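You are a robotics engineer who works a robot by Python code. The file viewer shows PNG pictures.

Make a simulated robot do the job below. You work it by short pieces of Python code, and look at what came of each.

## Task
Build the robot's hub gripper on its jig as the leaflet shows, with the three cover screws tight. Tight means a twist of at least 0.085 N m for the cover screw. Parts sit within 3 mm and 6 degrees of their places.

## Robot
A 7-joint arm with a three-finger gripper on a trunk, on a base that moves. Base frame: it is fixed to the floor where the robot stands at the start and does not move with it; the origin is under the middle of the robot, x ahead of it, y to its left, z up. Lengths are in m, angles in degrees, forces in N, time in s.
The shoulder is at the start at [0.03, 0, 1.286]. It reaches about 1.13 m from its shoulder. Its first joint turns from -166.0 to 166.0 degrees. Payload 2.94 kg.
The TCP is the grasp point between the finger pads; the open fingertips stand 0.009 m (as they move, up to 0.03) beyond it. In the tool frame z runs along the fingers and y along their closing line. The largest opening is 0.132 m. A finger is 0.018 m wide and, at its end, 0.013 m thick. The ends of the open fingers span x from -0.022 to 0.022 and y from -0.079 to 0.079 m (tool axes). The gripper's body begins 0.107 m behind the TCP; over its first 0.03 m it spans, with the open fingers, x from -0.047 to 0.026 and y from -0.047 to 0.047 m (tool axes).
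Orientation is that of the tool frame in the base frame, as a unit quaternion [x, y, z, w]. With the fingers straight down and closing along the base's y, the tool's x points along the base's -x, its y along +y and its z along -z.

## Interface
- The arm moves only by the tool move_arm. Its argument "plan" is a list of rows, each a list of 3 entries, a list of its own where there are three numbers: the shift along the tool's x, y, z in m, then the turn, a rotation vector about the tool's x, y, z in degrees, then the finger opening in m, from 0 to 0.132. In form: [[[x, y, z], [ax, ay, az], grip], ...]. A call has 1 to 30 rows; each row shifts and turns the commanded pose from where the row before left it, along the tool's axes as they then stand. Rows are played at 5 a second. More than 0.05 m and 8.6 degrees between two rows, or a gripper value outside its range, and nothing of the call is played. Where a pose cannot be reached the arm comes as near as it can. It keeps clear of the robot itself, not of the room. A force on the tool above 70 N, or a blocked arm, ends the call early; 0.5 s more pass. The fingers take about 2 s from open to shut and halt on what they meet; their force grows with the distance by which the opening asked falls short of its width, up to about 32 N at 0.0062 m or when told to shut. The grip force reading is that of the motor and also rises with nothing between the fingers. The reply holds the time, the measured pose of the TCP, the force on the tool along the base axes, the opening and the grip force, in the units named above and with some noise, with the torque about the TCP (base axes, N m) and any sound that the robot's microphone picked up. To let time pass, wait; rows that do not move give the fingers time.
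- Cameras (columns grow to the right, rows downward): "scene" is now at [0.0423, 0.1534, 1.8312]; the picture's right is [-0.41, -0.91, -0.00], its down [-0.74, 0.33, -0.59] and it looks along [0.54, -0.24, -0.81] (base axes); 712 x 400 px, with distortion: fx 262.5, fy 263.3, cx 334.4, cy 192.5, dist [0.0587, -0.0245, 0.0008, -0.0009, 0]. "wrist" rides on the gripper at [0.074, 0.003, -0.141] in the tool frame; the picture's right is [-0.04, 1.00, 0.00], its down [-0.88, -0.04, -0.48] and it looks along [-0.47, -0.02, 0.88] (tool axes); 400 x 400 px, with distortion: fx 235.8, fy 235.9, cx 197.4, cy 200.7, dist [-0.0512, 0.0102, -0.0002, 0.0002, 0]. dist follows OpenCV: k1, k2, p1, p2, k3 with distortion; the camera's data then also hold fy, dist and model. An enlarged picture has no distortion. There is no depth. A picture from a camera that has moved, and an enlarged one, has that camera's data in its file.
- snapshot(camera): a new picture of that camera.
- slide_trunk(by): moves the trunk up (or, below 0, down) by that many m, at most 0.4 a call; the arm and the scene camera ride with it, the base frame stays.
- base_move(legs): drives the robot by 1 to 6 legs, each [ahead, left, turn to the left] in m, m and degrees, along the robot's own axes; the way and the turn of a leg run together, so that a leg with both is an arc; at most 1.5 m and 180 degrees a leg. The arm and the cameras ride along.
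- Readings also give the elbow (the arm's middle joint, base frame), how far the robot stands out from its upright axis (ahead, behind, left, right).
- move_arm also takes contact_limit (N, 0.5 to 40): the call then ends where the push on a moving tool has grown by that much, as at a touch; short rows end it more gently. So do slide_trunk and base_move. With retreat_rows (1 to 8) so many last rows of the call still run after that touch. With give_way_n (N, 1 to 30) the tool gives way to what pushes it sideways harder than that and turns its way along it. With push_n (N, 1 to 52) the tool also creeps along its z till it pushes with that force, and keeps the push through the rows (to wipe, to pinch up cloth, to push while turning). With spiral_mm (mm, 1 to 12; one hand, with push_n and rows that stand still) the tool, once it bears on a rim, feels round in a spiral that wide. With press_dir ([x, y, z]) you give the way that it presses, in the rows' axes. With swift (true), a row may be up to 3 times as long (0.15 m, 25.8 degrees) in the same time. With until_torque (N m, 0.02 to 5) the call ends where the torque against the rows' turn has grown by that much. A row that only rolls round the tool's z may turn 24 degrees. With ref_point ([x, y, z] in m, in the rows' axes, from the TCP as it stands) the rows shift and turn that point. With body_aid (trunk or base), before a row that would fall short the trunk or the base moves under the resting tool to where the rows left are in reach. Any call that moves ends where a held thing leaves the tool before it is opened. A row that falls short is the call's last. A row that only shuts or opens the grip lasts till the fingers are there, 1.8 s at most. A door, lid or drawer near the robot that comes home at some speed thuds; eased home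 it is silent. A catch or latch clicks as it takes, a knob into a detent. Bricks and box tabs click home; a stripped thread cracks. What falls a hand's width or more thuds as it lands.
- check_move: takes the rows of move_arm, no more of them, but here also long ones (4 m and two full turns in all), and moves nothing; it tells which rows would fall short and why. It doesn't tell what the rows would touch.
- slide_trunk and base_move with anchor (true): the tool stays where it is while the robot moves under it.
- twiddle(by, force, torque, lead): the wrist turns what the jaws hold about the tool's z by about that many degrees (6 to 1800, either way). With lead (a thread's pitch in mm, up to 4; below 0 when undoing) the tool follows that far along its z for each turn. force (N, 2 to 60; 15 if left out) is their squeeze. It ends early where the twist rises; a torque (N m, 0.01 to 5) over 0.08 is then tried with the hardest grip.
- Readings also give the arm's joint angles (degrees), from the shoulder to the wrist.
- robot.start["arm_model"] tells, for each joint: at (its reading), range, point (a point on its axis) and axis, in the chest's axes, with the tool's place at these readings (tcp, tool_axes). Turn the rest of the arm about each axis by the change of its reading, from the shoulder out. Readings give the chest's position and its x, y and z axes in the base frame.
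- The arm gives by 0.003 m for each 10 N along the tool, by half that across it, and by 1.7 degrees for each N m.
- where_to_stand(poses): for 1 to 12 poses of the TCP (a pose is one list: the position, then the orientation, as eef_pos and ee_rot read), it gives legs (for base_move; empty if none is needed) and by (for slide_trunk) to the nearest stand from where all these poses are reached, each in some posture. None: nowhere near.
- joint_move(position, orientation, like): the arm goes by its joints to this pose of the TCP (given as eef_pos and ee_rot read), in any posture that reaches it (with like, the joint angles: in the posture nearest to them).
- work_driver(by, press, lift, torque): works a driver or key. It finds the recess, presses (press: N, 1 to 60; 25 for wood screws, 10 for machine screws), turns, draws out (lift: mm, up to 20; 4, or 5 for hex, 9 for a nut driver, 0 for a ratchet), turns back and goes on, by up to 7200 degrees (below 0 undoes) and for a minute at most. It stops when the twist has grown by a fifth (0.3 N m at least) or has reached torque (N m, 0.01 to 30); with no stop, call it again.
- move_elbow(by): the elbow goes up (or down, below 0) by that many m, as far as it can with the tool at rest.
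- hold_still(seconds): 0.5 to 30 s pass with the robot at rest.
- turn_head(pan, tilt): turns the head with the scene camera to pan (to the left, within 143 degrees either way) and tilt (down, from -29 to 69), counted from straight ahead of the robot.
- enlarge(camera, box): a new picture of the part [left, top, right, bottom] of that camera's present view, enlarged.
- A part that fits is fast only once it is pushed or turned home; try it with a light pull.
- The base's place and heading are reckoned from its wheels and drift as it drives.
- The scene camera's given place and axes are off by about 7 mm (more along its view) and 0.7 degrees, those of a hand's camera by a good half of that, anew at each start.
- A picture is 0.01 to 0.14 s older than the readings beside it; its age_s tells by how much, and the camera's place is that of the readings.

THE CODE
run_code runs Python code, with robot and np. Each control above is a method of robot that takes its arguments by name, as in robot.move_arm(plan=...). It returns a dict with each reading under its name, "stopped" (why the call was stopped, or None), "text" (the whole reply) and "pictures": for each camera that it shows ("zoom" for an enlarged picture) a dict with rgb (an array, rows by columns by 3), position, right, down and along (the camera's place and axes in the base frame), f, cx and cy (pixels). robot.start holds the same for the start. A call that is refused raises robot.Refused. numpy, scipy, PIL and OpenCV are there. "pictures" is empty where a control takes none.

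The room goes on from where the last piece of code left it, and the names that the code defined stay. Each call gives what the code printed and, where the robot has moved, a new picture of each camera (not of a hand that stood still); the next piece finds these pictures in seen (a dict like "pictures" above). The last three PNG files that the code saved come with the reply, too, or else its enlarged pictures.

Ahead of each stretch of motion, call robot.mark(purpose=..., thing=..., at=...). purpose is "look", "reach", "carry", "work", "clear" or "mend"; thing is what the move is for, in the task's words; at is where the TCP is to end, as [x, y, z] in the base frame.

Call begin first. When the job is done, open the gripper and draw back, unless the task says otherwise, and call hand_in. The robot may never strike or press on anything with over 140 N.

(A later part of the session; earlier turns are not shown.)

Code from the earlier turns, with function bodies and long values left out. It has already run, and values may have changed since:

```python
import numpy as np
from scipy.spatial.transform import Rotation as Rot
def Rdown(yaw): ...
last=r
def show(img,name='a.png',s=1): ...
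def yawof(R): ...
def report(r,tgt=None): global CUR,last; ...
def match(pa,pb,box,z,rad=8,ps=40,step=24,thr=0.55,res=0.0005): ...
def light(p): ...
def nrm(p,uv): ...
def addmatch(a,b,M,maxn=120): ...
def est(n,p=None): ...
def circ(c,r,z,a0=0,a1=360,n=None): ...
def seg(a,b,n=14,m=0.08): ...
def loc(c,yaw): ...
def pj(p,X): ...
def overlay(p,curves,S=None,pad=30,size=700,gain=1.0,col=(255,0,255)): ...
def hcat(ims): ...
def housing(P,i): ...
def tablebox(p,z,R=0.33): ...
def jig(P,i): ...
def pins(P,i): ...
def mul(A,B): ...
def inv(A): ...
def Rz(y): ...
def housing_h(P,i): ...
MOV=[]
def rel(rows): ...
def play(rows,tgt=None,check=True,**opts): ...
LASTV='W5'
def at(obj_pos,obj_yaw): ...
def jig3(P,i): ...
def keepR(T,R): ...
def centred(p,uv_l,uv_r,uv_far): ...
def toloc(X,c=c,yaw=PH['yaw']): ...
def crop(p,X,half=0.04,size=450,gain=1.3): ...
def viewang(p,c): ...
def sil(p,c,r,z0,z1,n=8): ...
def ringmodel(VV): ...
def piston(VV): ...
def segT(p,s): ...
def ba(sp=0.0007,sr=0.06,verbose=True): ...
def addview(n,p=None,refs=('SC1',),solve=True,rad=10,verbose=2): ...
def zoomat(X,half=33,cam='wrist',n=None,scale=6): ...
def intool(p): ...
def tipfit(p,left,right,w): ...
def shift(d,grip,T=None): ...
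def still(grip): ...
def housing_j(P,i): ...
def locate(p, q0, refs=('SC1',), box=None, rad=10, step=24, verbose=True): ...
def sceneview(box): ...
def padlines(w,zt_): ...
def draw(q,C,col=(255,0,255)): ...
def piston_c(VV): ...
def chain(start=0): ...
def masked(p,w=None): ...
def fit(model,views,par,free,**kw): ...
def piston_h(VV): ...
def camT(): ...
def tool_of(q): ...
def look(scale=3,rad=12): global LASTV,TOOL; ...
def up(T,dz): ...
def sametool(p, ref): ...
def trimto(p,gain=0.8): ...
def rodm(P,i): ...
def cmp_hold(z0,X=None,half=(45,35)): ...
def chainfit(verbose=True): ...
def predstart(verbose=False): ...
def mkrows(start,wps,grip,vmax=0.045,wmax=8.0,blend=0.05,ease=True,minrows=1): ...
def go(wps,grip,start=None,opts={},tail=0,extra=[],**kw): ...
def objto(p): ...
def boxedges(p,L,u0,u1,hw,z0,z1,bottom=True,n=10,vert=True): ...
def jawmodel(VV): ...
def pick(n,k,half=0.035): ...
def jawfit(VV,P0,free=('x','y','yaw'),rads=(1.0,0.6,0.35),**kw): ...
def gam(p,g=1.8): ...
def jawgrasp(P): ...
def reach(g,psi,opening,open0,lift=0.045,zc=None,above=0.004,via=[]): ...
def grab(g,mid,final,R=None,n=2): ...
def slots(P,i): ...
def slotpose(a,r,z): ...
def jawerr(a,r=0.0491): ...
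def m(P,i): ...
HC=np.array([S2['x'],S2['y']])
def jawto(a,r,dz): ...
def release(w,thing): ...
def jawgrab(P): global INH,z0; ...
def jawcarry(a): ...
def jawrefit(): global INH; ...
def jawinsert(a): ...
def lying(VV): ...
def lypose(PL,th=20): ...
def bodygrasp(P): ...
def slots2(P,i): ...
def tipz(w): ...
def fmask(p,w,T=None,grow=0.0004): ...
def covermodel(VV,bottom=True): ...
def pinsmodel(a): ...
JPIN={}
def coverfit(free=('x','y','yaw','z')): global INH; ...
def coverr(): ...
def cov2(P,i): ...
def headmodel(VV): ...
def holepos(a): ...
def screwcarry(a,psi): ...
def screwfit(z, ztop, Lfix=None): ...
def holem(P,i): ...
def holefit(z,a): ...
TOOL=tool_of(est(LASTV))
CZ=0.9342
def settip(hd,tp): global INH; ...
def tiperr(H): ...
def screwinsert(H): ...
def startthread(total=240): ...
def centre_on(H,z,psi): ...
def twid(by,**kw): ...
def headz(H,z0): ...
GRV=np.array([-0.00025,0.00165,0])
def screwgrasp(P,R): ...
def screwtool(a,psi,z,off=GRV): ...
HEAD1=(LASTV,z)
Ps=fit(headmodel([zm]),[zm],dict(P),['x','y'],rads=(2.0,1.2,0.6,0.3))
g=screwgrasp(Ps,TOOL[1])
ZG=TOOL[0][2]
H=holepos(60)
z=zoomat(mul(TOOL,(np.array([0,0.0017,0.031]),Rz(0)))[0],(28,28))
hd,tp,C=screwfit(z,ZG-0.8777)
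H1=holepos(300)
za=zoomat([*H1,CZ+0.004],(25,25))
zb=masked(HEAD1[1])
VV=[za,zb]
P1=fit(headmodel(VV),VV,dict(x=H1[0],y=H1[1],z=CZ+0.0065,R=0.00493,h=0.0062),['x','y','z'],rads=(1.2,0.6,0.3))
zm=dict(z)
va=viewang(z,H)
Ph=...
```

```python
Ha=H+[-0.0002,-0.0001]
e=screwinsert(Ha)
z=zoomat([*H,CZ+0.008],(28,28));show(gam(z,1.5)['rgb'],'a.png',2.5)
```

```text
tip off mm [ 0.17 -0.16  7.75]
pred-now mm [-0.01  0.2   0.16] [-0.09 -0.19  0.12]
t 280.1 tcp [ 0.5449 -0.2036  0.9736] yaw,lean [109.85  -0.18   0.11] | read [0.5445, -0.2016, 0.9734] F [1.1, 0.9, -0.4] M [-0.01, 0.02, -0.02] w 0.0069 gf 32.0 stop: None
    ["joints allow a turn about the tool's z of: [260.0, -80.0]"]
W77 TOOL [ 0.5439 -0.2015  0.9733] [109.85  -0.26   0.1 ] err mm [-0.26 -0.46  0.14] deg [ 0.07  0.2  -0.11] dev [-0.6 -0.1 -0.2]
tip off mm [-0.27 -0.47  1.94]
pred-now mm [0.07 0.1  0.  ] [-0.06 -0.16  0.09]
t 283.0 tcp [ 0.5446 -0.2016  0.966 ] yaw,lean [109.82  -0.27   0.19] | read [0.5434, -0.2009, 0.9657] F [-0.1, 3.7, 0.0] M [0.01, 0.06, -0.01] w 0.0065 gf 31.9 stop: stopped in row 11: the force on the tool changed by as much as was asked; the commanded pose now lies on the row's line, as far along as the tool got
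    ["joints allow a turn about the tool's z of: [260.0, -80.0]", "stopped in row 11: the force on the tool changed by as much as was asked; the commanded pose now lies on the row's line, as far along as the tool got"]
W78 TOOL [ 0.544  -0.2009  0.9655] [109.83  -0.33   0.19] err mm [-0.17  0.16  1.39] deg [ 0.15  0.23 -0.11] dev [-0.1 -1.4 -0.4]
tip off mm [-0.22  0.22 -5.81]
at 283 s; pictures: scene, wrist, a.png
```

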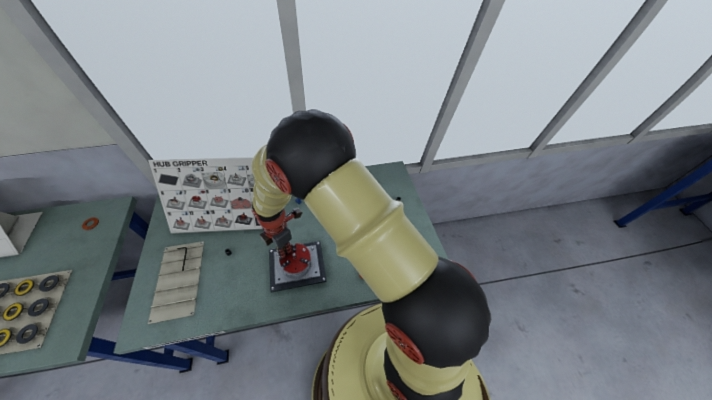

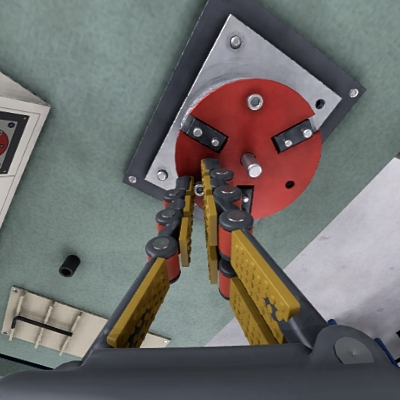

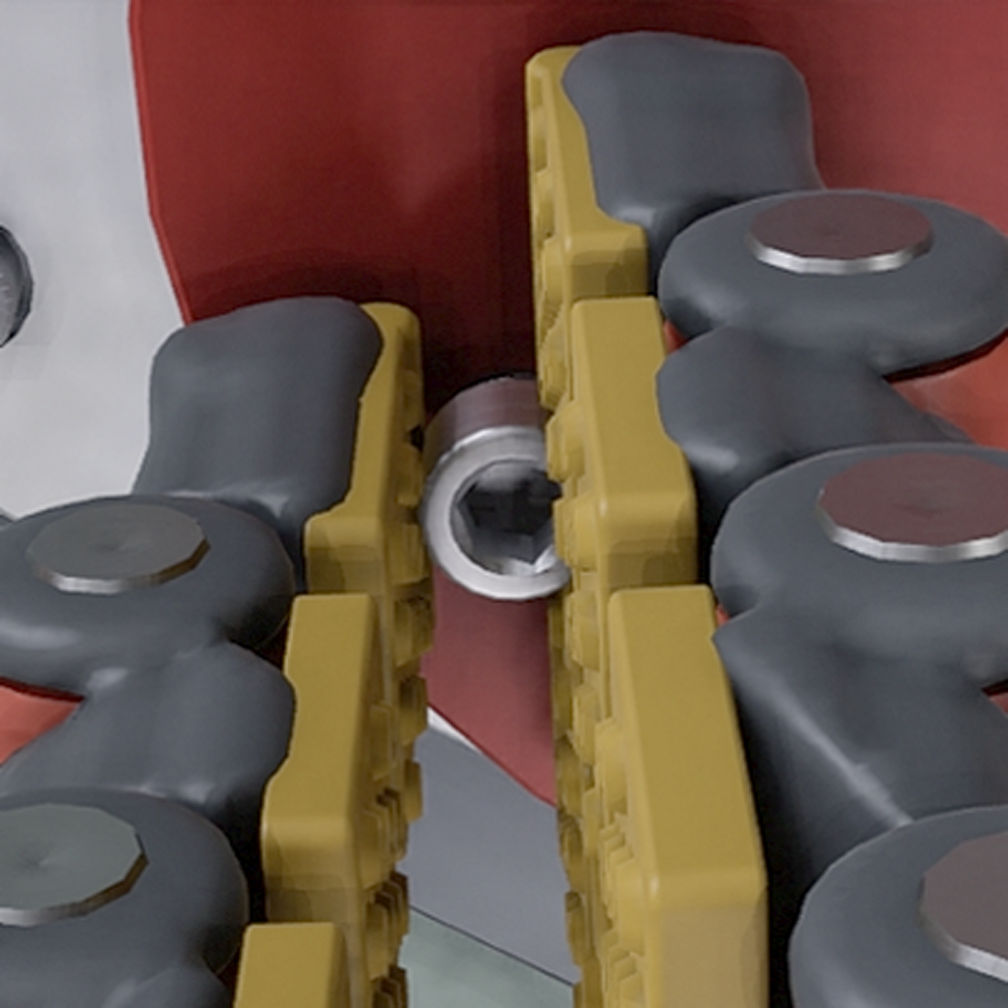

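```python
hz0,z=headz(H,CZ+0.0105)
robot.mark(purpose='work',thing='cover screw',at=[float(H[0]),float(H[1]),0.965])
startthread();look();MOV[-1]['loaded']=True
hz1,z=headz(H,CZ+0.0100)
```

```text
{'s': -0.00038, 'z': 0.94443} n 7 / 7 med px 0.18
head top above cover mm 10.23
t 286.5 tcp [ 0.5423 -0.1995  0.9657] yaw,lean [-129.96    0.27    0.07] | read [0.5418, -0.2016, 0.9648] F [1.7, -1.0, 1.9] M [-0.01, -0.07, 0.0] w 0.0065 gf 32.3 stop: None
    ["joints allow a turn about the tool's z of: [20.0, -320.0]"]
W79 TOOL [ 0.5412 -0.2001  0.9649] [-129.95    0.26    0.03]  dev [ 0.7 -1.9 -0.7]
{'s': -0.00015, 'z': 0.94501} n 11 / 11 med px 0.4
head top above cover mm 10.81
at 286 s; pictures: scene, wrist, a.png
```

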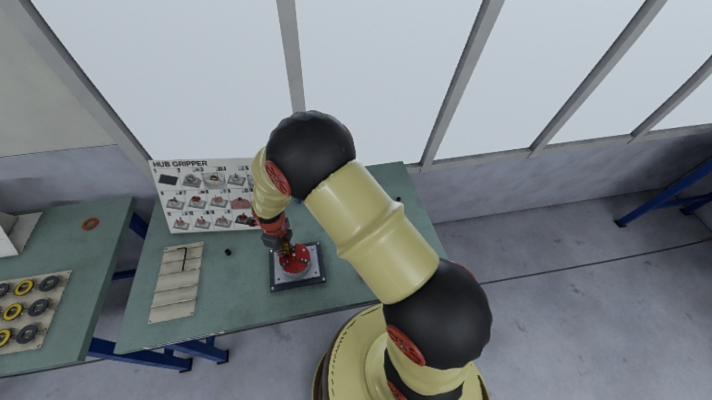

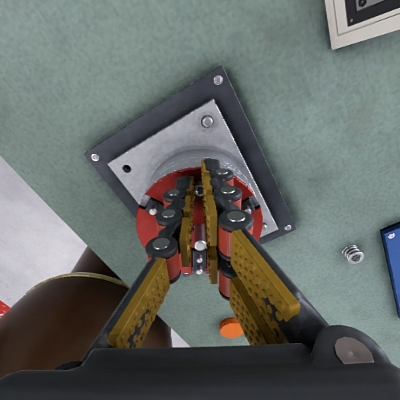

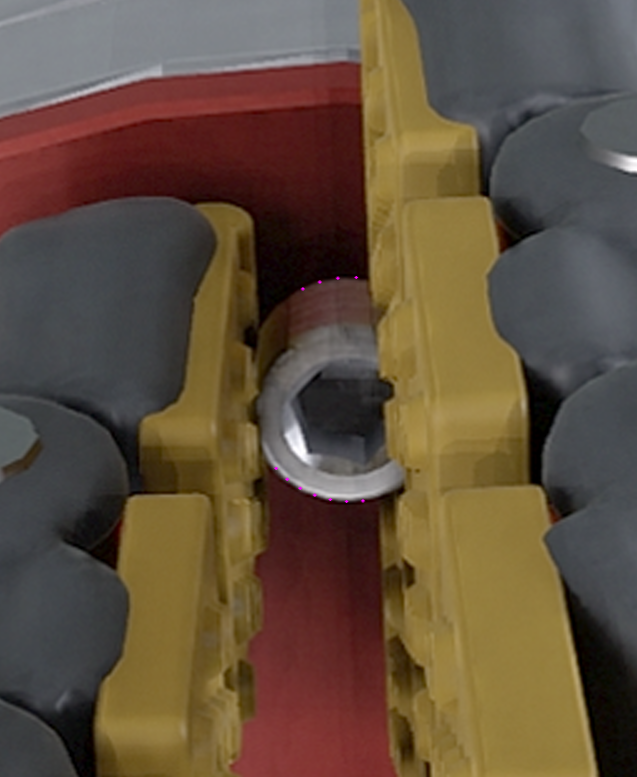

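```python
play([[[0,0,-0.0009],[0,0,0],0.0]]);MOV[-1]['rebase']=True
r=twid(1620,force=15,torque=0.13,lead=0.1)
look();hz,z=headz(H,CZ+0.0066)
```

```text
t 286.8 tcp [ 0.5423 -0.1995  0.9657] yaw,lean [-130.05    0.27    0.01] | read [0.5418, -0.2015, 0.9648] F [2.3, -1.8, 1.0] M [0.0, -0.06, 0.01] w 0.0065 gf 31.9 stop: None
    ["joints allow a turn about the tool's z of: [20.0, -320.0]"]
t 330.1 tcp [ 0.5314 -0.1943  0.9726] yaw,lean [45.49 -2.66  1.76] | read [0.5302, -0.1937, 0.9737] F [0.6, 0.1, -0.2] M [-0.03, 0.02, 0.01] w 0.0001 gf 26.9 stop: the grip shut on nothing
    ['mean force: [0.05, -0.09, -0.11]', 'fingers rolled: 180.0', 'strokes: 2', 'stopped: the grip shut on nothing']
[-19.8, 13.7, 41.3, 98.6, 5.6, 28.1, -31.0] ['mean force', 'fingers rolled', 'strokes']
W80 TOOL [ 0.5314 -0.1937  0.9723] [45.5  -2.7   1.85]  dev [-0.  -0.8 -0.1]
{'s': -0.00024, 'z': 0.94361} n 4 / 4 med px 0.06
head top above cover mm 9.41
at 330 s; pictures: scene, wrist, a.png
```

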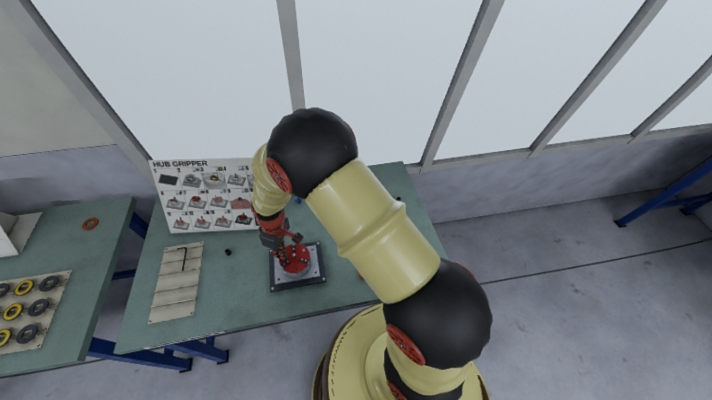

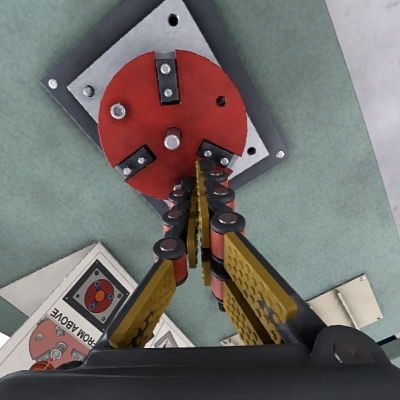

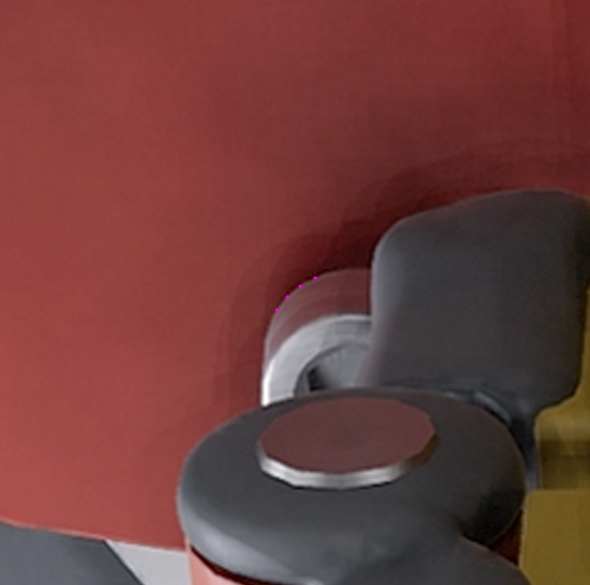

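```python
print(r['text'])
v=zoomat([*HC,CZ],(90,90),scale=5)
show(gam(v,1.4)['rgb'],'a.png',1.1)
o1=crop(est('W76'),[*HC,CZ],0.07,600,1.3) if False else None
print(JPIN)
```

```text
time_s: 330.1
eef_pos: [0.5302, -0.1937, 0.9737]
ee_rot: [-0.387, 0.921, 0.024, -0.015]
force: [0.6, 0.1, -0.2]
mean force: [0.05, -0.09, -0.11]
moment: [-0.03, 0.02, 0.01]
width: 0.0001
gripper_force: 26.9
joint angles: [-19.8, 13.7, 41.3, 98.6, 5.6, 28.1, -31.0]
elbow: [0.3337, -0.2773, 1.5938]
trunk travel left (down, up): [-0.347, 0.193]
robot x, y, heading: [0.0542, -0.3675, -0.3]
stands out: [0.548, 0.301, 0.278, 0.27]
chest position: [0.0604, -0.3634, 1.2824]
chest axes: [[1.0, -0.0034, -0.0042], [0.0034, 1.0, -0.0022], [0.0042, 0.0022, 1.0]]
head pan, tilt: [-24.1, 53.8]
fingers rolled: 180.0
strokes: 2
stopped: the grip shut on nothing
{0: {'x': np.float64(0.5569994347407287), 'y': np.float64(-0.2404638165619429), 'yaw': np.float64(-12.686674691936037), 'z': np.float64(0.9433045428985526)}, 120: {'x': np.float64(0.5024998399282632), 'y': np.float64(-0.18963235413633717), 'yaw': np.float64(105.62123284702948), 'z': np.float64(0.9429344181481594)}, 240: {'x': np.float64(0.485223959329701), 'y': np.float64(-0.2628990906274948), 'yaw': np.float64(227.44719785398937), 'z': np.float64(0.9430455616069515)}}
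at 330 s; pictures: a.png
```

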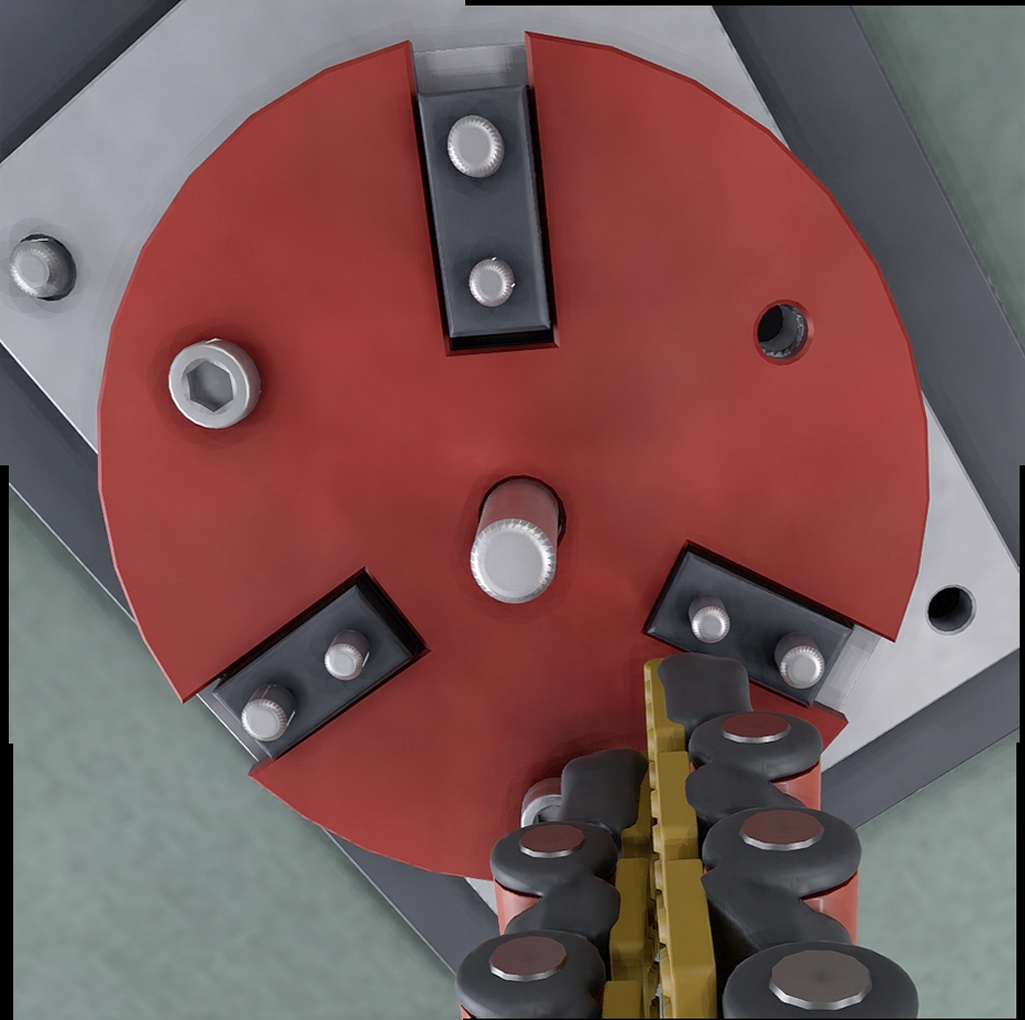

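```python
robot.mark(purpose='mend',thing='cover screw',at=[float(H[0]),float(H[1]),0.9655])
st=predstart(True);R=Rdown(45.5)
go([(st[0]+[0.001,-0.001,0.006],st[1]),(np.r_[H,0.9795],R),(np.r_[H,0.9685],R)],0.018,start=st,vmax=0.005,wmax=2,blend=0.004,opts=dict(contact_limit=6))
look();hz,z=headz(H,CZ+0.0094)
```

```text
pred-now mm [ 0. -0.  0.] [-0.  0.  0.]
t 332.3 tcp [ 0.5439 -0.2017  0.9684] yaw,lean [45.64  0.18 -0.28] | read [0.5429, -0.2013, 0.9686] F [-0.3, 0.3, 0.0] M [0.0, 0.01, 0.02] w 0.0177 gf 0.1 stop: None
    ["joints allow a turn about the tool's z of: [190.0, -140.0]"]
W81 TOOL [ 0.5427 -0.2005  0.9691] [45.58  0.16 -0.27] err mm [0.07 0.48 0.61] deg [-0.27 -0.16  0.09] dev [-1.3 -0.1  0.8]
{'s': -0.00024, 'z': 0.9434} n 42 / 42 med px 0.27
head top above cover mm 9.2
at 332 s; pictures: scene, wrist, a.png
```

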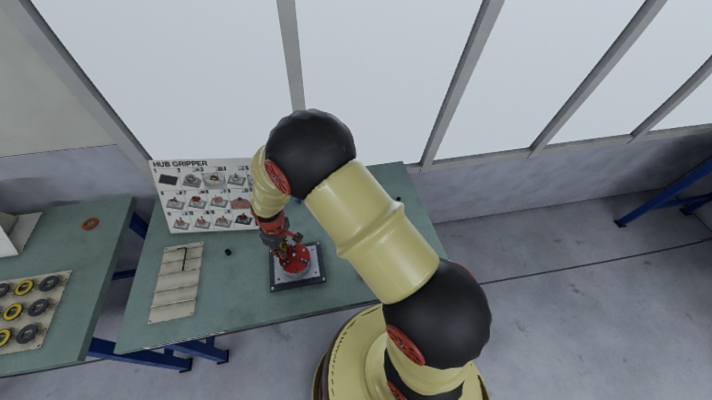

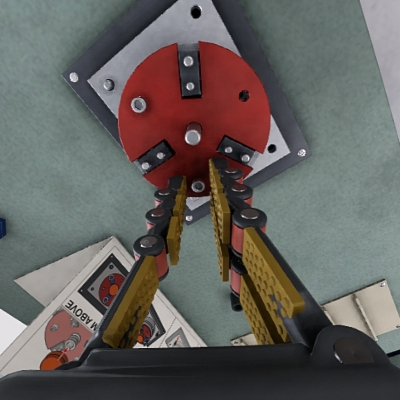

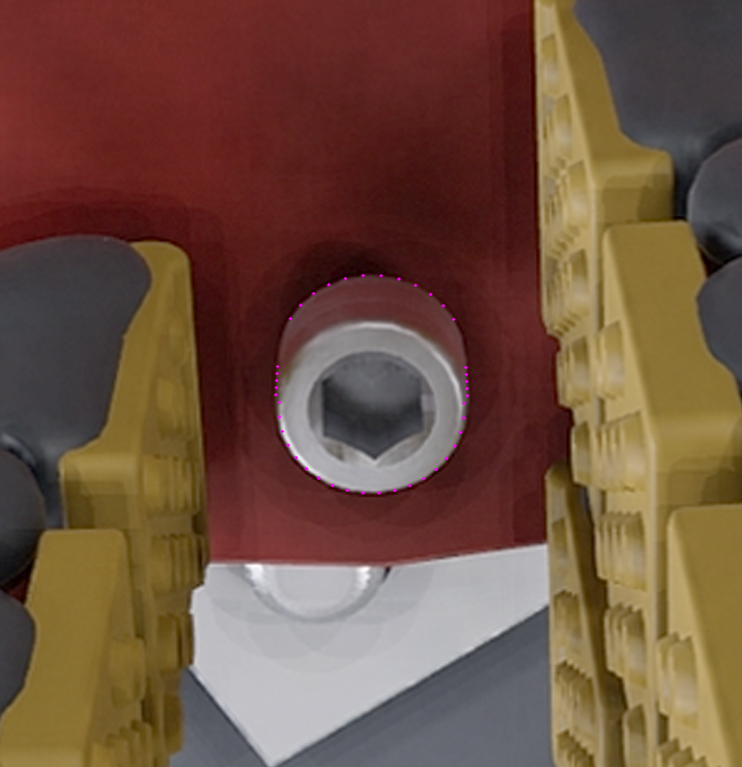

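```python
robot.mark(purpose='work',thing='cover screw',at=[float(H[0]),float(H[1]),0.9654])
Hs=H+np.array([-0.0001,-0.0001])
go([(np.r_[Hs,0.9654],Rdown(45.6))],0.014,vmax=0.002,ease=False)
look()
if abs(TOOL[0][2]-0.9654)<0.0007 and np.linalg.norm(TOOL[0][:2]-Hs)<0.001:
    r=twid(720,force=15,torque=0.13,lead=0.15)
    look();hz,z=headz(H,CZ+0.0075)
```

```text
pred-now mm [-0.01 -0.09 -0.11] [ 0.13  0.08 -0.04]
t 333.3 tcp [ 0.5426 -0.202   0.9648] yaw,lean [45.66  0.48  0.12] | read [0.5425, -0.202, 0.9659] F [0.0, 0.1, 0.1] M [0.04, 0.01, -0.01] w 0.0141 gf 0.1 stop: None
    ["joints allow a turn about the tool's z of: [190.0, -140.0]"]
W82 TOOL [ 0.5425 -0.2015  0.9654] [45.64  0.3   0.07] err mm [-0.1  -0.33  0.  ] deg [ 0.07 -0.3   0.03] dev [ 0.1 -0.5  1. ]
t 388.7 tcp [ 0.5419 -0.2003  0.9726] yaw,lean [54.53 -1.13  0.48] | read [0.5408, -0.1994, 0.9742] F [-0.4, 0.1, 0.2] M [0.01, -0.02, 0.01] w 0.0 gf 26.4 stop: the grip shut on nothing
    ['mean force: [0.03, -0.13, 0.08]', 'fingers rolled: 530.0', 'strokes: 4', 'stopped: the grip shut on nothing']
[-19.7, 14.0, 40.7, 98.6, 1.8, 27.2, -36.5] ['mean force', 'fingers rolled', 'strokes']
W83 TOOL [ 0.5407 -0.1997  0.9732] [54.5  -1.13  0.46]  dev [-1.3 -0.7  0.8]
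numpy/_core/fromnumeric.py:3860: RuntimeWarning: Mean of empty slice.
  return _methods._mean(a, axis=axis, dtype=dtype,
numpy/_core/_methods.py:144: RuntimeWarning: invalid value encountered in scalar divide
  ret = ret.dtype.type(ret / rcount)
{'s': 0.0, 'z': 0.9417} n 0 / 0 med px nan
head top above cover mm 7.5
Traceback (most recent call last):
  File "code115", line 7, in <module>
    look();hz,z=headz(H,CZ+0.0075)
                ~~~~~^^^^^^^^^^^^^
  File "code102", line 7, in headz
    print('head top above cover mm',round((P['z']-CZ)*1e3,2));show(overlay(gam(z,1.5),fit.curves(0),S=2.5,pad=110),'a.png');return P['z'],z
                                                                   ~~~~~~~^^^^^^^^^^^^^^^^^^^^^^^^^^^^^^^^^^^^^^^^
  File "code19", line 60, in overlay
    curves=[c[0] if isinstance(c,tuple) else c for c in curves];U=[pj(p,np.atleast_2d(c)) for c in curves];A=np.vstack(U)
                                                                                                             ~~~~~~~~~^^^
ValueError: need at least one array to concatenate
at 389 s; pictures: scene, wrist, 1709_zoom.png, 1710_zoom.png, 1711_zoom.png
```

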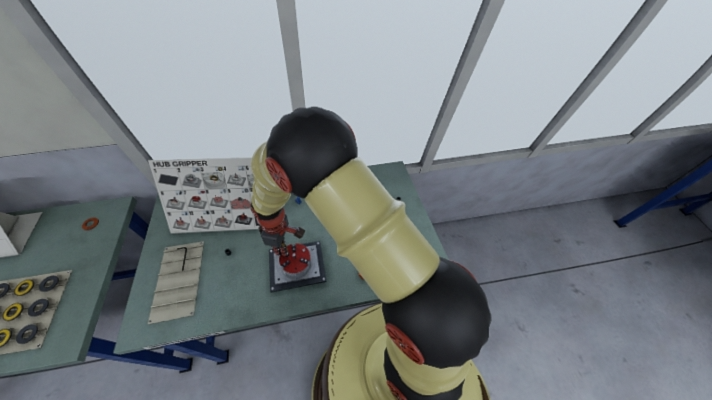

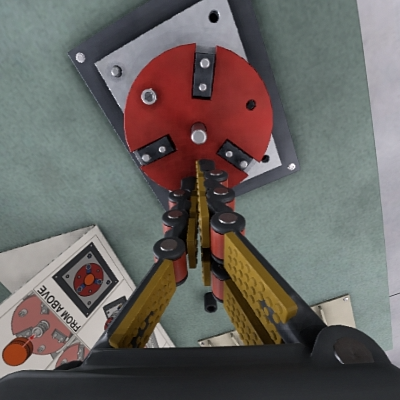

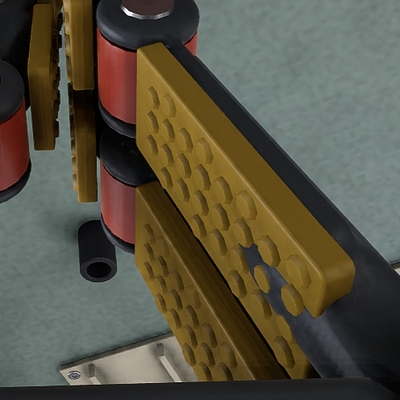

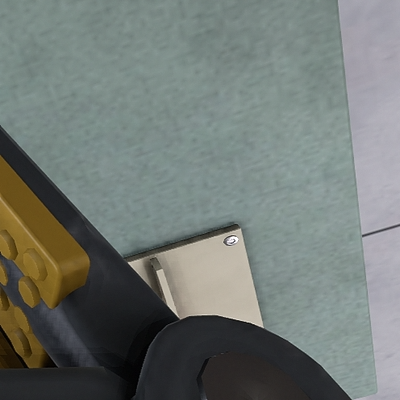

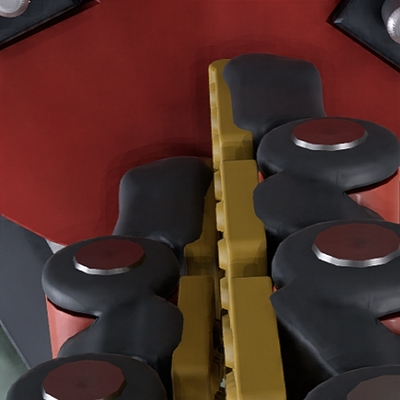

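```python
robot.mark(purpose='mend',thing='cover screw',at=[float(H[0]),float(H[1]),0.9653])
Hs=H+np.array([-0.0001,-0.0001])
def groove(Hs,psi,z):
    R=Rdown(psi);return (np.r_[Hs,z]-R.apply(GRV)*[1,1,0],R)
st=predstart(True)
rows=mkrows(st,[(st[0]+[0,0,0.002],st[1])],0.016,ease=False)+[still(0.016)]
s1=(st[0]+[0,0,0.002],st[1])
rows+=mkrows(s1,[groove(Hs,62,0.9745),groove(Hs,65,0.9675)],0.016,vmax=0.003,wmax=4,blend=0.002)
play(rows,groove(Hs,65,0.9675),contact_limit=6)
look();hz,z=headz(H,CZ+0.0078)
```

```text
pred-now mm [0. 0. 0.] [-0.  0.  0.]
t 391.4 tcp [ 0.5425 -0.2024  0.9672] yaw,lean [64.9  -0.08 -0.17] | read [0.5417, -0.202, 0.9688] F [0.8, 0.4, 0.2] M [-0.02, -0.01, 0.02] w 0.0158 gf 0.1 stop: None
    ["joints allow a turn about the tool's z of: [210.0, -120.0]"]
W84 TOOL [ 0.5429 -0.2018  0.9676] [64.91 -0.2  -0.22] err mm [-1.05  0.2   0.13] deg [-0.22  0.2  -0.09] dev [ 0.5 -0.9  0.7]
{'s': -0.00015, 'z': 0.94211} n 42 / 42 med px 0.37
head top above cover mm 7.91
at 391 s; pictures: scene, wrist, a.png
```

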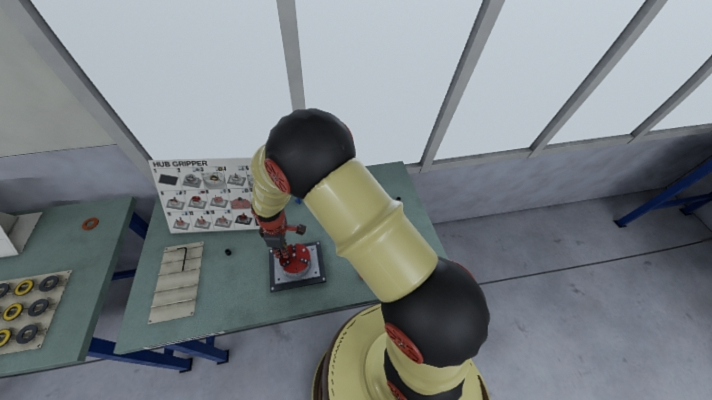

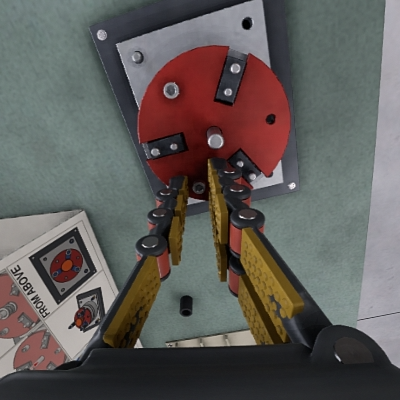

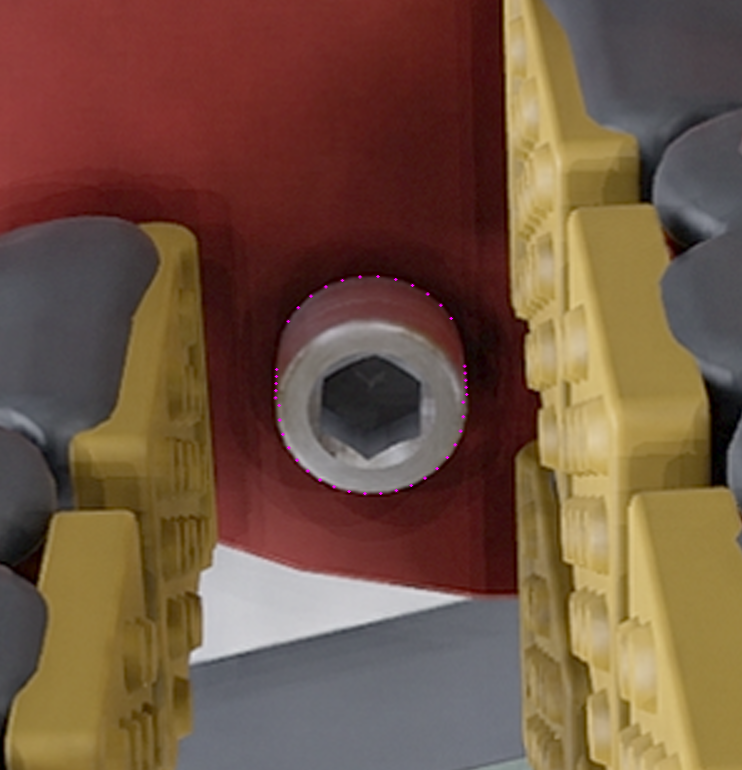

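```python
def roll(total,grip,step=20,dz=0.0,**opts):
    n=int(np.ceil(abs(total)/step));w=np.ones(n)
    if n>=6: w=np.r_[0.5,np.ones(n-1),0.5]
    w=w/w.sum();rows=[[[0,0,float(dz*k)],[0,0,float(total*k)],grip] for k in w]
    pre=opts.pop('pre',[]);post=opts.pop('post',[]);rows=pre+rows+post
    r=robot.move_arm(plan=rows,ref_point=[float(GRV[0]),float(GRV[1]),0.0],**opts)
    eq=[]
    for s_,a_,g_ in rows:
        Rr=Rot.from_rotvec(np.radians(a_));eq.append([(np.array(s_)+GRV-Rr.apply(GRV)).tolist(),a_,g_])
    MOV.append(dict(rel=rel(eq),tgt=None,before=LASTV,stopped=r['stopped'],q=r['joint angles'],opts={},rows=rows,rebase=bool(r['stopped'])));report(r);return r
def grooveerr(Hs):
    e=groove(Hs,yawof(TOOL[1])[0],TOOL[0][2])[0]-TOOL[0];print('groove err mm',np.round(e*1e3,2),'z',round(TOOL[0][2],4));return e
robot.mark(purpose='work',thing='cover screw',at=[float(H[0]),float(H[1]),0.9652])
g=groove(Hs,65,0.9652)
grab(g[0],0.013,0.004);look();grooveerr(Hs)
if np.linalg.norm(last['force'])<7:
    r=roll(205,0.004,until_torque=0.06);look();grooveerr(Hs)
```

```text
pred-now mm [ 0.2  -0.04 -0.02] [ 0.11 -0.1   0.04]
t 392.9 tcp [ 0.5445 -0.2032  0.9653] yaw,lean [64.87  0.25 -0.28] | read [0.5436, -0.2015, 0.9664] F [-2.7, -0.1, -0.6] M [-0.02, 0.04, -0.02] w 0.0052 gf 21.7 stop: None
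    ["joints allow a turn about the tool's z of: [210.0, -120.0]"]
W85 TOOL [ 0.544  -0.2019  0.9655] [64.92  0.13 -0.24] err mm [0.02 0.14 0.28] deg [-0.13 -0.23 -0.03] dev [-0.4 -0.3  0.3]
groove err mm [-0.02 -0.14  0.  ] z 0.9655
t 395.8 tcp [ 0.5431 -0.1995  0.9646] yaw,lean [-140.33   -0.16   -0.  ] | read [0.5403, -0.2006, 0.9657] F [-2.9, 0.0, -0.8] M [0.0, 0.09, 0.02] w 0.0048 gf 30.6 stop: None
    ["joints allow a turn about the tool's z of: [10.0, -330.0]"]
W86 TOOL [ 0.5417 -0.1997  0.9652] [-140.28   -0.19   -0.17]  dev [ 0.4 -1.4  0.6]
groove err mm [ 0.   -0.04  0.  ] z 0.9652
at 396 s; pictures: scene, wrist, 1756_zoom.png, 1757_zoom.png, 1758_zoom.png
```

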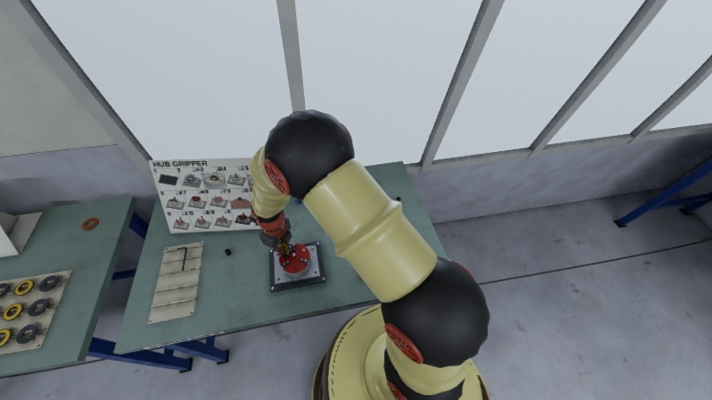

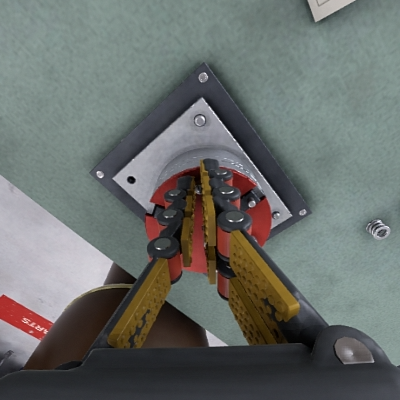

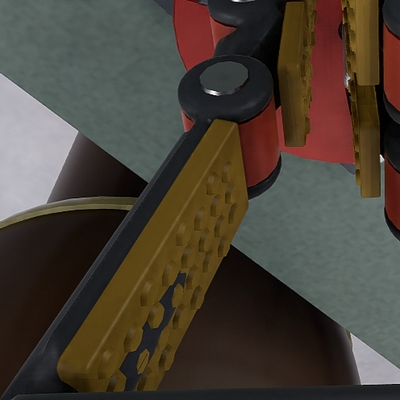

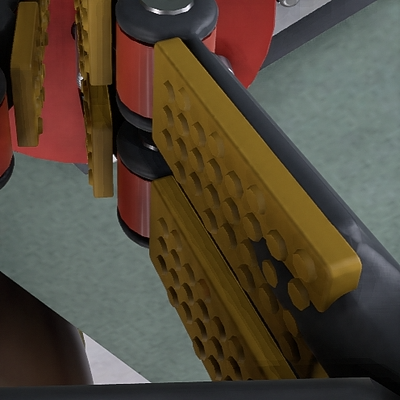

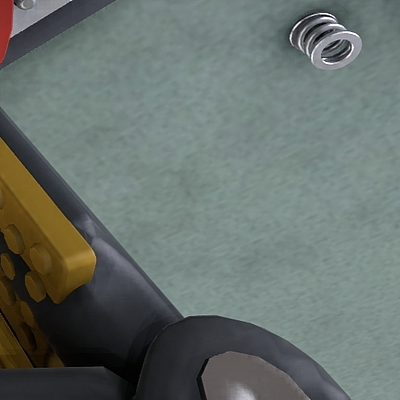

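```python
r=roll(-205,0.013,pre=[still(0.013)],step=23);look();grooveerr(Hs);hz,z=headz(H,CZ+0.0073)
```

```text
t 398.9 tcp [ 0.5456 -0.2027  0.9647] yaw,lean [65.   -0.17 -0.22] | read [0.5448, -0.2033, 0.9655] F [-0.3, -0.3, 0.2] M [-0.01, 0.0, 0.02] w 0.0129 gf 0.0 stop: None
    ["joints allow a turn about the tool's z of: [210.0, -120.0]"]
W87 TOOL [ 0.5449 -0.2027  0.965 ] [65.06 -0.21 -0.2 ]  dev [-0.8 -1.6  0.4]
groove err mm [-0.91  0.65  0.  ] z 0.965
{'s': -4e-05, 'z': 0.94151} n 29 / 29 med px 0.45
head top above cover mm 7.31
at 399 s; pictures: scene, wrist, a.png
```

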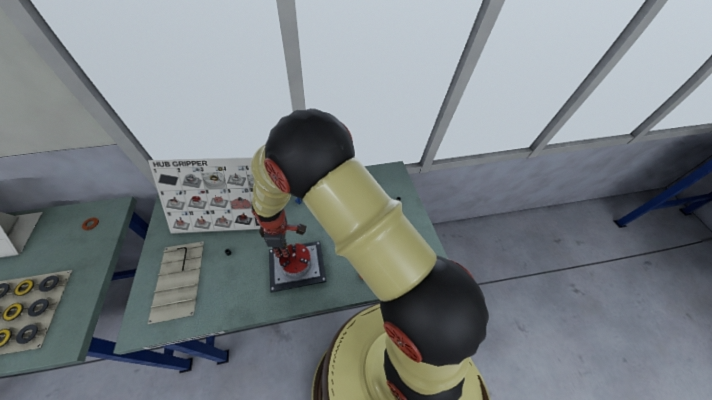

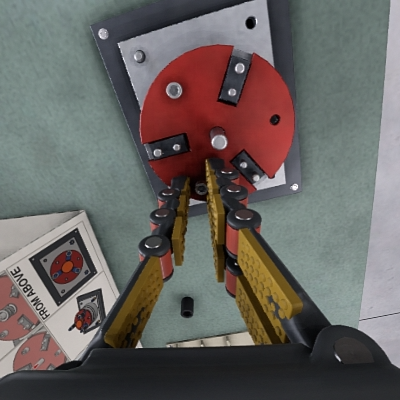

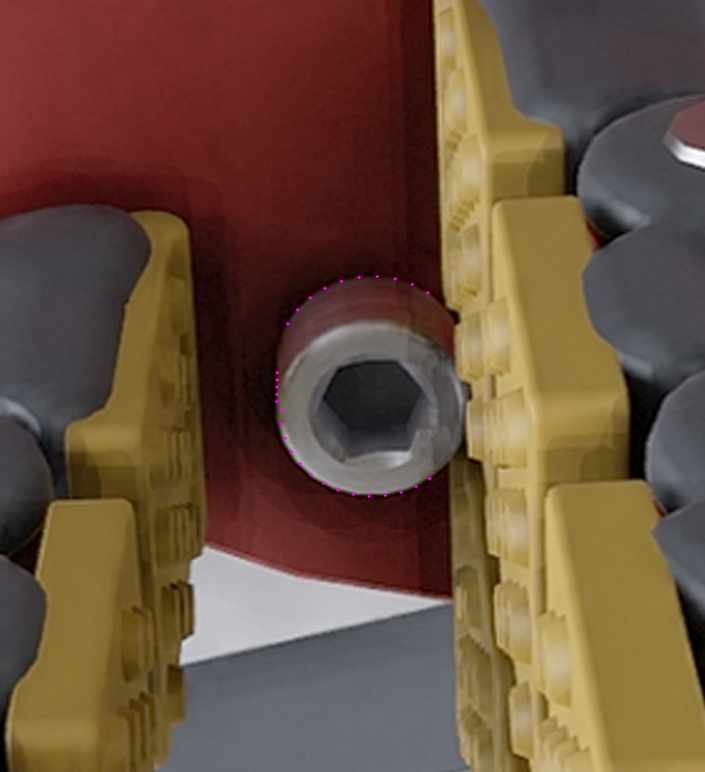

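```python
def stroke(Hs,total=205,zt_=0.9651,grip=0.004,lim=0.06):
    e=grooveerr(Hs)*0.75;e[2]=(zt_-TOOL[0][2])*0.5
    pre=[shift(e,0.013),still(grip)] if np.linalg.norm(e)>0.0004 else [still(grip)]
    r=roll(total,grip,pre=pre,until_torque=lim);look();grooveerr(Hs);return r
r=stroke(Hs)
if not r['stopped']:
    r=roll(-205,0.013,pre=[still(0.013)],step=23);look();grooveerr(Hs)
hz,z=headz(H,CZ+0.0068)
```

```text
groove err mm [-0.91  0.65  0.  ] z 0.965
t 402.9 tcp [ 0.5424 -0.1988  0.9662] yaw,lean [-140.32    0.12   -0.31] | read [0.542, -0.1987, 0.964] F [0.0, -4.3, -0.5] M [-0.06, -0.05, 0.02] w 0.0047 gf 27.9 stop: None
    ["joints allow a turn about the tool's z of: [10.0, -330.0]"]
W88 TOOL [ 0.5414 -0.1993  0.9653] [-140.33    0.1    -0.41]  dev [ 0.8 -2.  -0.8]
groove err mm [ 0.26 -0.43  0.  ] z 0.9653
t 406.1 tcp [ 0.5438 -0.2019  0.9647] yaw,lean [65.07 -0.03 -0.09] | read [0.545, -0.2017, 0.9654] F [-0.2, -0.4, 0.7] M [0.01, 0.01, 0.02] w 0.0128 gf 0.1 stop: None
    ["joints allow a turn about the tool's z of: [210.0, -120.0]"]
W89 TOOL [ 0.5443 -0.2015  0.965 ] [65.03 -0.05 -0.04]  dev [ 0.3 -1.2  0.4]
groove err mm [-0.31 -0.59  0.  ] z 0.965
{'s': -0.00028, 'z': 0.94147} n 29 / 29 med px 0.47
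head top above cover mm 7.27
at 406 s; pictures: scene, wrist, a.png
```

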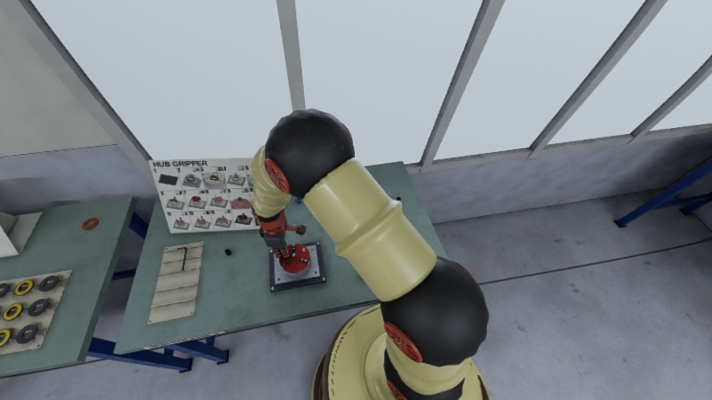

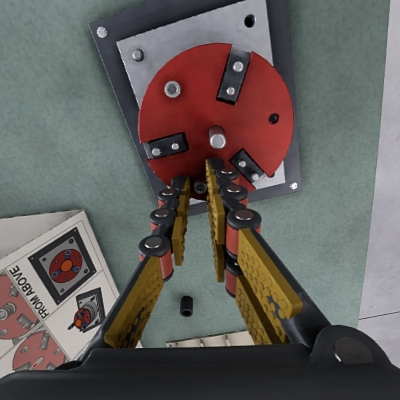

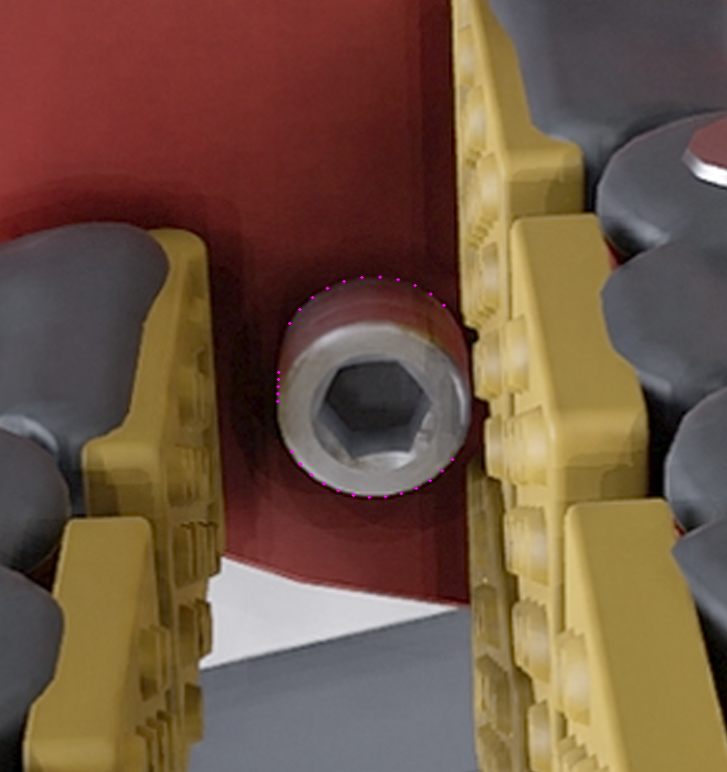

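```python
v=zoomat([*H,CZ+0.003],(55,50))
w_=last['width'];cv=[]
def tipquad(T,w,tz):
    out=[]
    for sgn,xs in((-1,(0.009,-0.009)),(1,(0.022,0.004)),(1,(-0.004,-0.022))):
        Pq=np.array([[xs[0],sgn*w/2,tz],[xs[0],sgn*(w/2+0.013),tz],[xs[1],sgn*(w/2+0.013),tz],[xs[1],sgn*w/2,tz],[xs[0],sgn*w/2,tz]])
        Q=T[0]+T[1].apply(Pq);out+=[np.linspace(Q[i],Q[i+1],12) for i in range(4)]
    return out
cv=tipquad(TOOL,w_,tipz(w_))+[circ(H,0.0286,0.9362,120,330,80)]
show(overlay(gam(v,1.6),cv,S=1.6,pad=120),'a.png')
print(TOOL[0],w_,tipz(w_))
print([ (i,m['stopped'][:30],m.get('after')) for i,m in enumerate(MOV) if m['stopped']])
```

```text
[ 0.5443 -0.2015  0.965 ] 0.0128 0.029989137181321096
[(9, 'stopped in row 7: the force on', 'W14'), (38, 'stopped in row 9: the held thi', 'W42'), (45, 'stopped in row 7: the held thi', 'W49'), (57, 'stopped in row 10: the force o', 'W61'), (65, 'stopped in row 9: the force on', 'W69'), (74, 'stopped in row 11: the force o', 'W78')]
at 406 s; pictures: a.png
```

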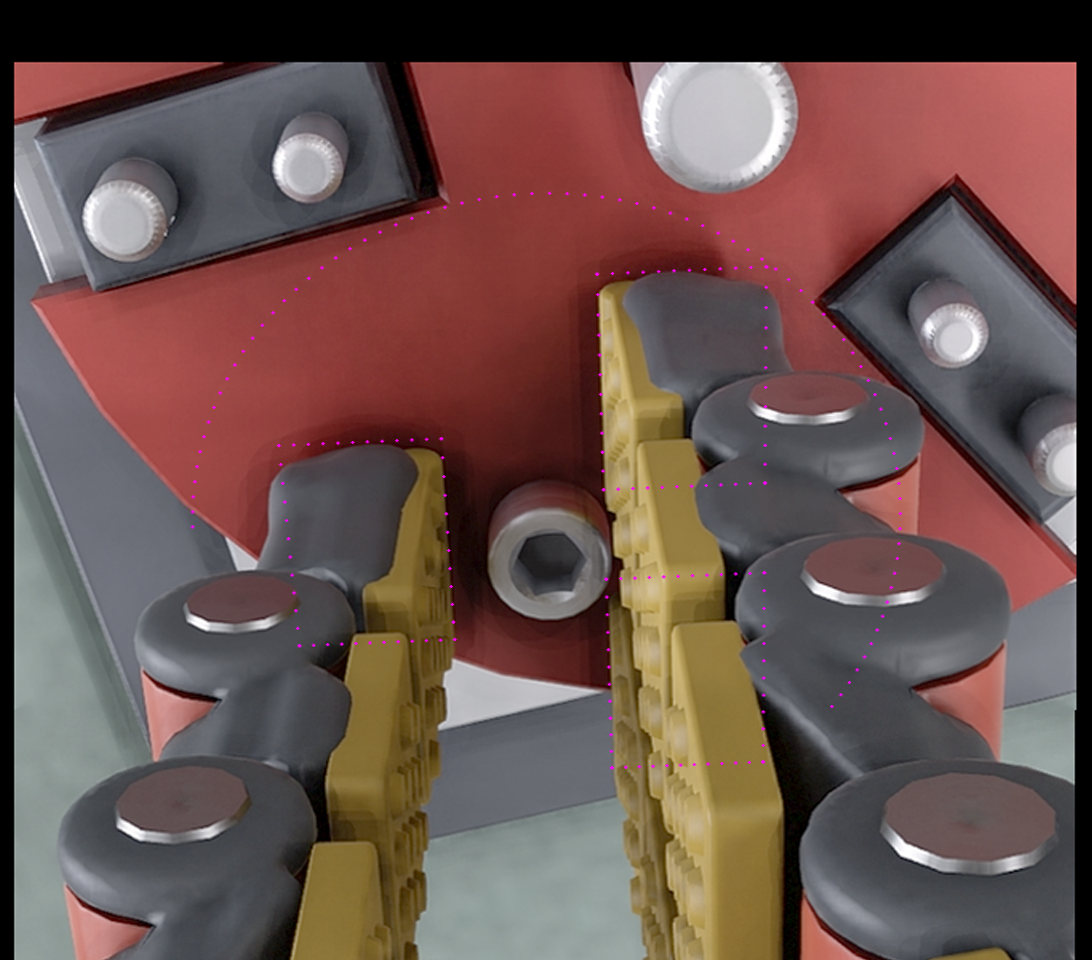

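```python
e=grooveerr(Hs)*0.6
rows=[shift([e[0],e[1],-0.0004],0.013)]+[[[0,0,0.0004],[0,0,0],0.013]]*8
r=play(rows,contact_limit=3);look();MOV[-1]['rebase']=True;grooveerr(Hs)
print(r['text'])
```

```text
groove err mm [-0.31 -0.59  0.  ] z 0.965
t 407.6 tcp [ 0.5444 -0.2031  0.965 ] yaw,lean [65.07 -0.08 -0.13] | read [0.5437, -0.2016, 0.9643] F [0.0, -0.1, 0.3] M [-0.01, -0.02, 0.01] w 0.0128 gf 0.1 stop: stopped in row 5: the force on the tool changed by as much as was asked; the commanded pose now lies on the row's line, as far along as the tool got
    ["joints allow a turn about the tool's z of: [210.0, -120.0]", "stopped in row 5: the force on the tool changed by as much as was asked; the commanded pose now lies on the row's line, as far along as the tool got"]
W90 TOOL [ 0.5436 -0.2017  0.9643] [65.12 -0.15 -0.07]  dev [-0.7 -0.3 -0.6]
groove err mm [ 0.33 -0.36  0.  ] z 0.9643
time_s: 407.6
eef_pos: [0.5437, -0.2016, 0.9643]
ee_rot: [-0.538, 0.843, 0.0, -0.001]
force: [0.0, -0.1, 0.3]
moment: [-0.01, -0.02, 0.01]
width: 0.0128
gripper_force: 0.1
joint angles: [-19.9, 14.6, 41.4, 98.3, 0.0, 25.5, -45.4]
elbow: [0.3345, -0.2789, 1.5919]
joints allow a turn about the tool's z of: [210.0, -120.0]
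trunk travel left (down, up): [-0.347, 0.193]
robot x, y, heading: [0.0542, -0.3675, -0.3]
stands out: [0.55, 0.301, 0.278, 0.27]
chest position: [0.0605, -0.3634, 1.2824]
chest axes: [[1.0, -0.0034, -0.0042], [0.0034, 1.0, -0.0022], [0.0042, 0.0022, 1.0]]
head pan, tilt: [-24.1, 53.8]
stopped in row 5: the force on the tool changed by as much as was asked; the commanded pose now lies on the row's line, as far along as the tool got
at 408 s; pictures: scene, wrist, 1822_zoom.png, 1823_zoom.png, 1824_zoom.png
```

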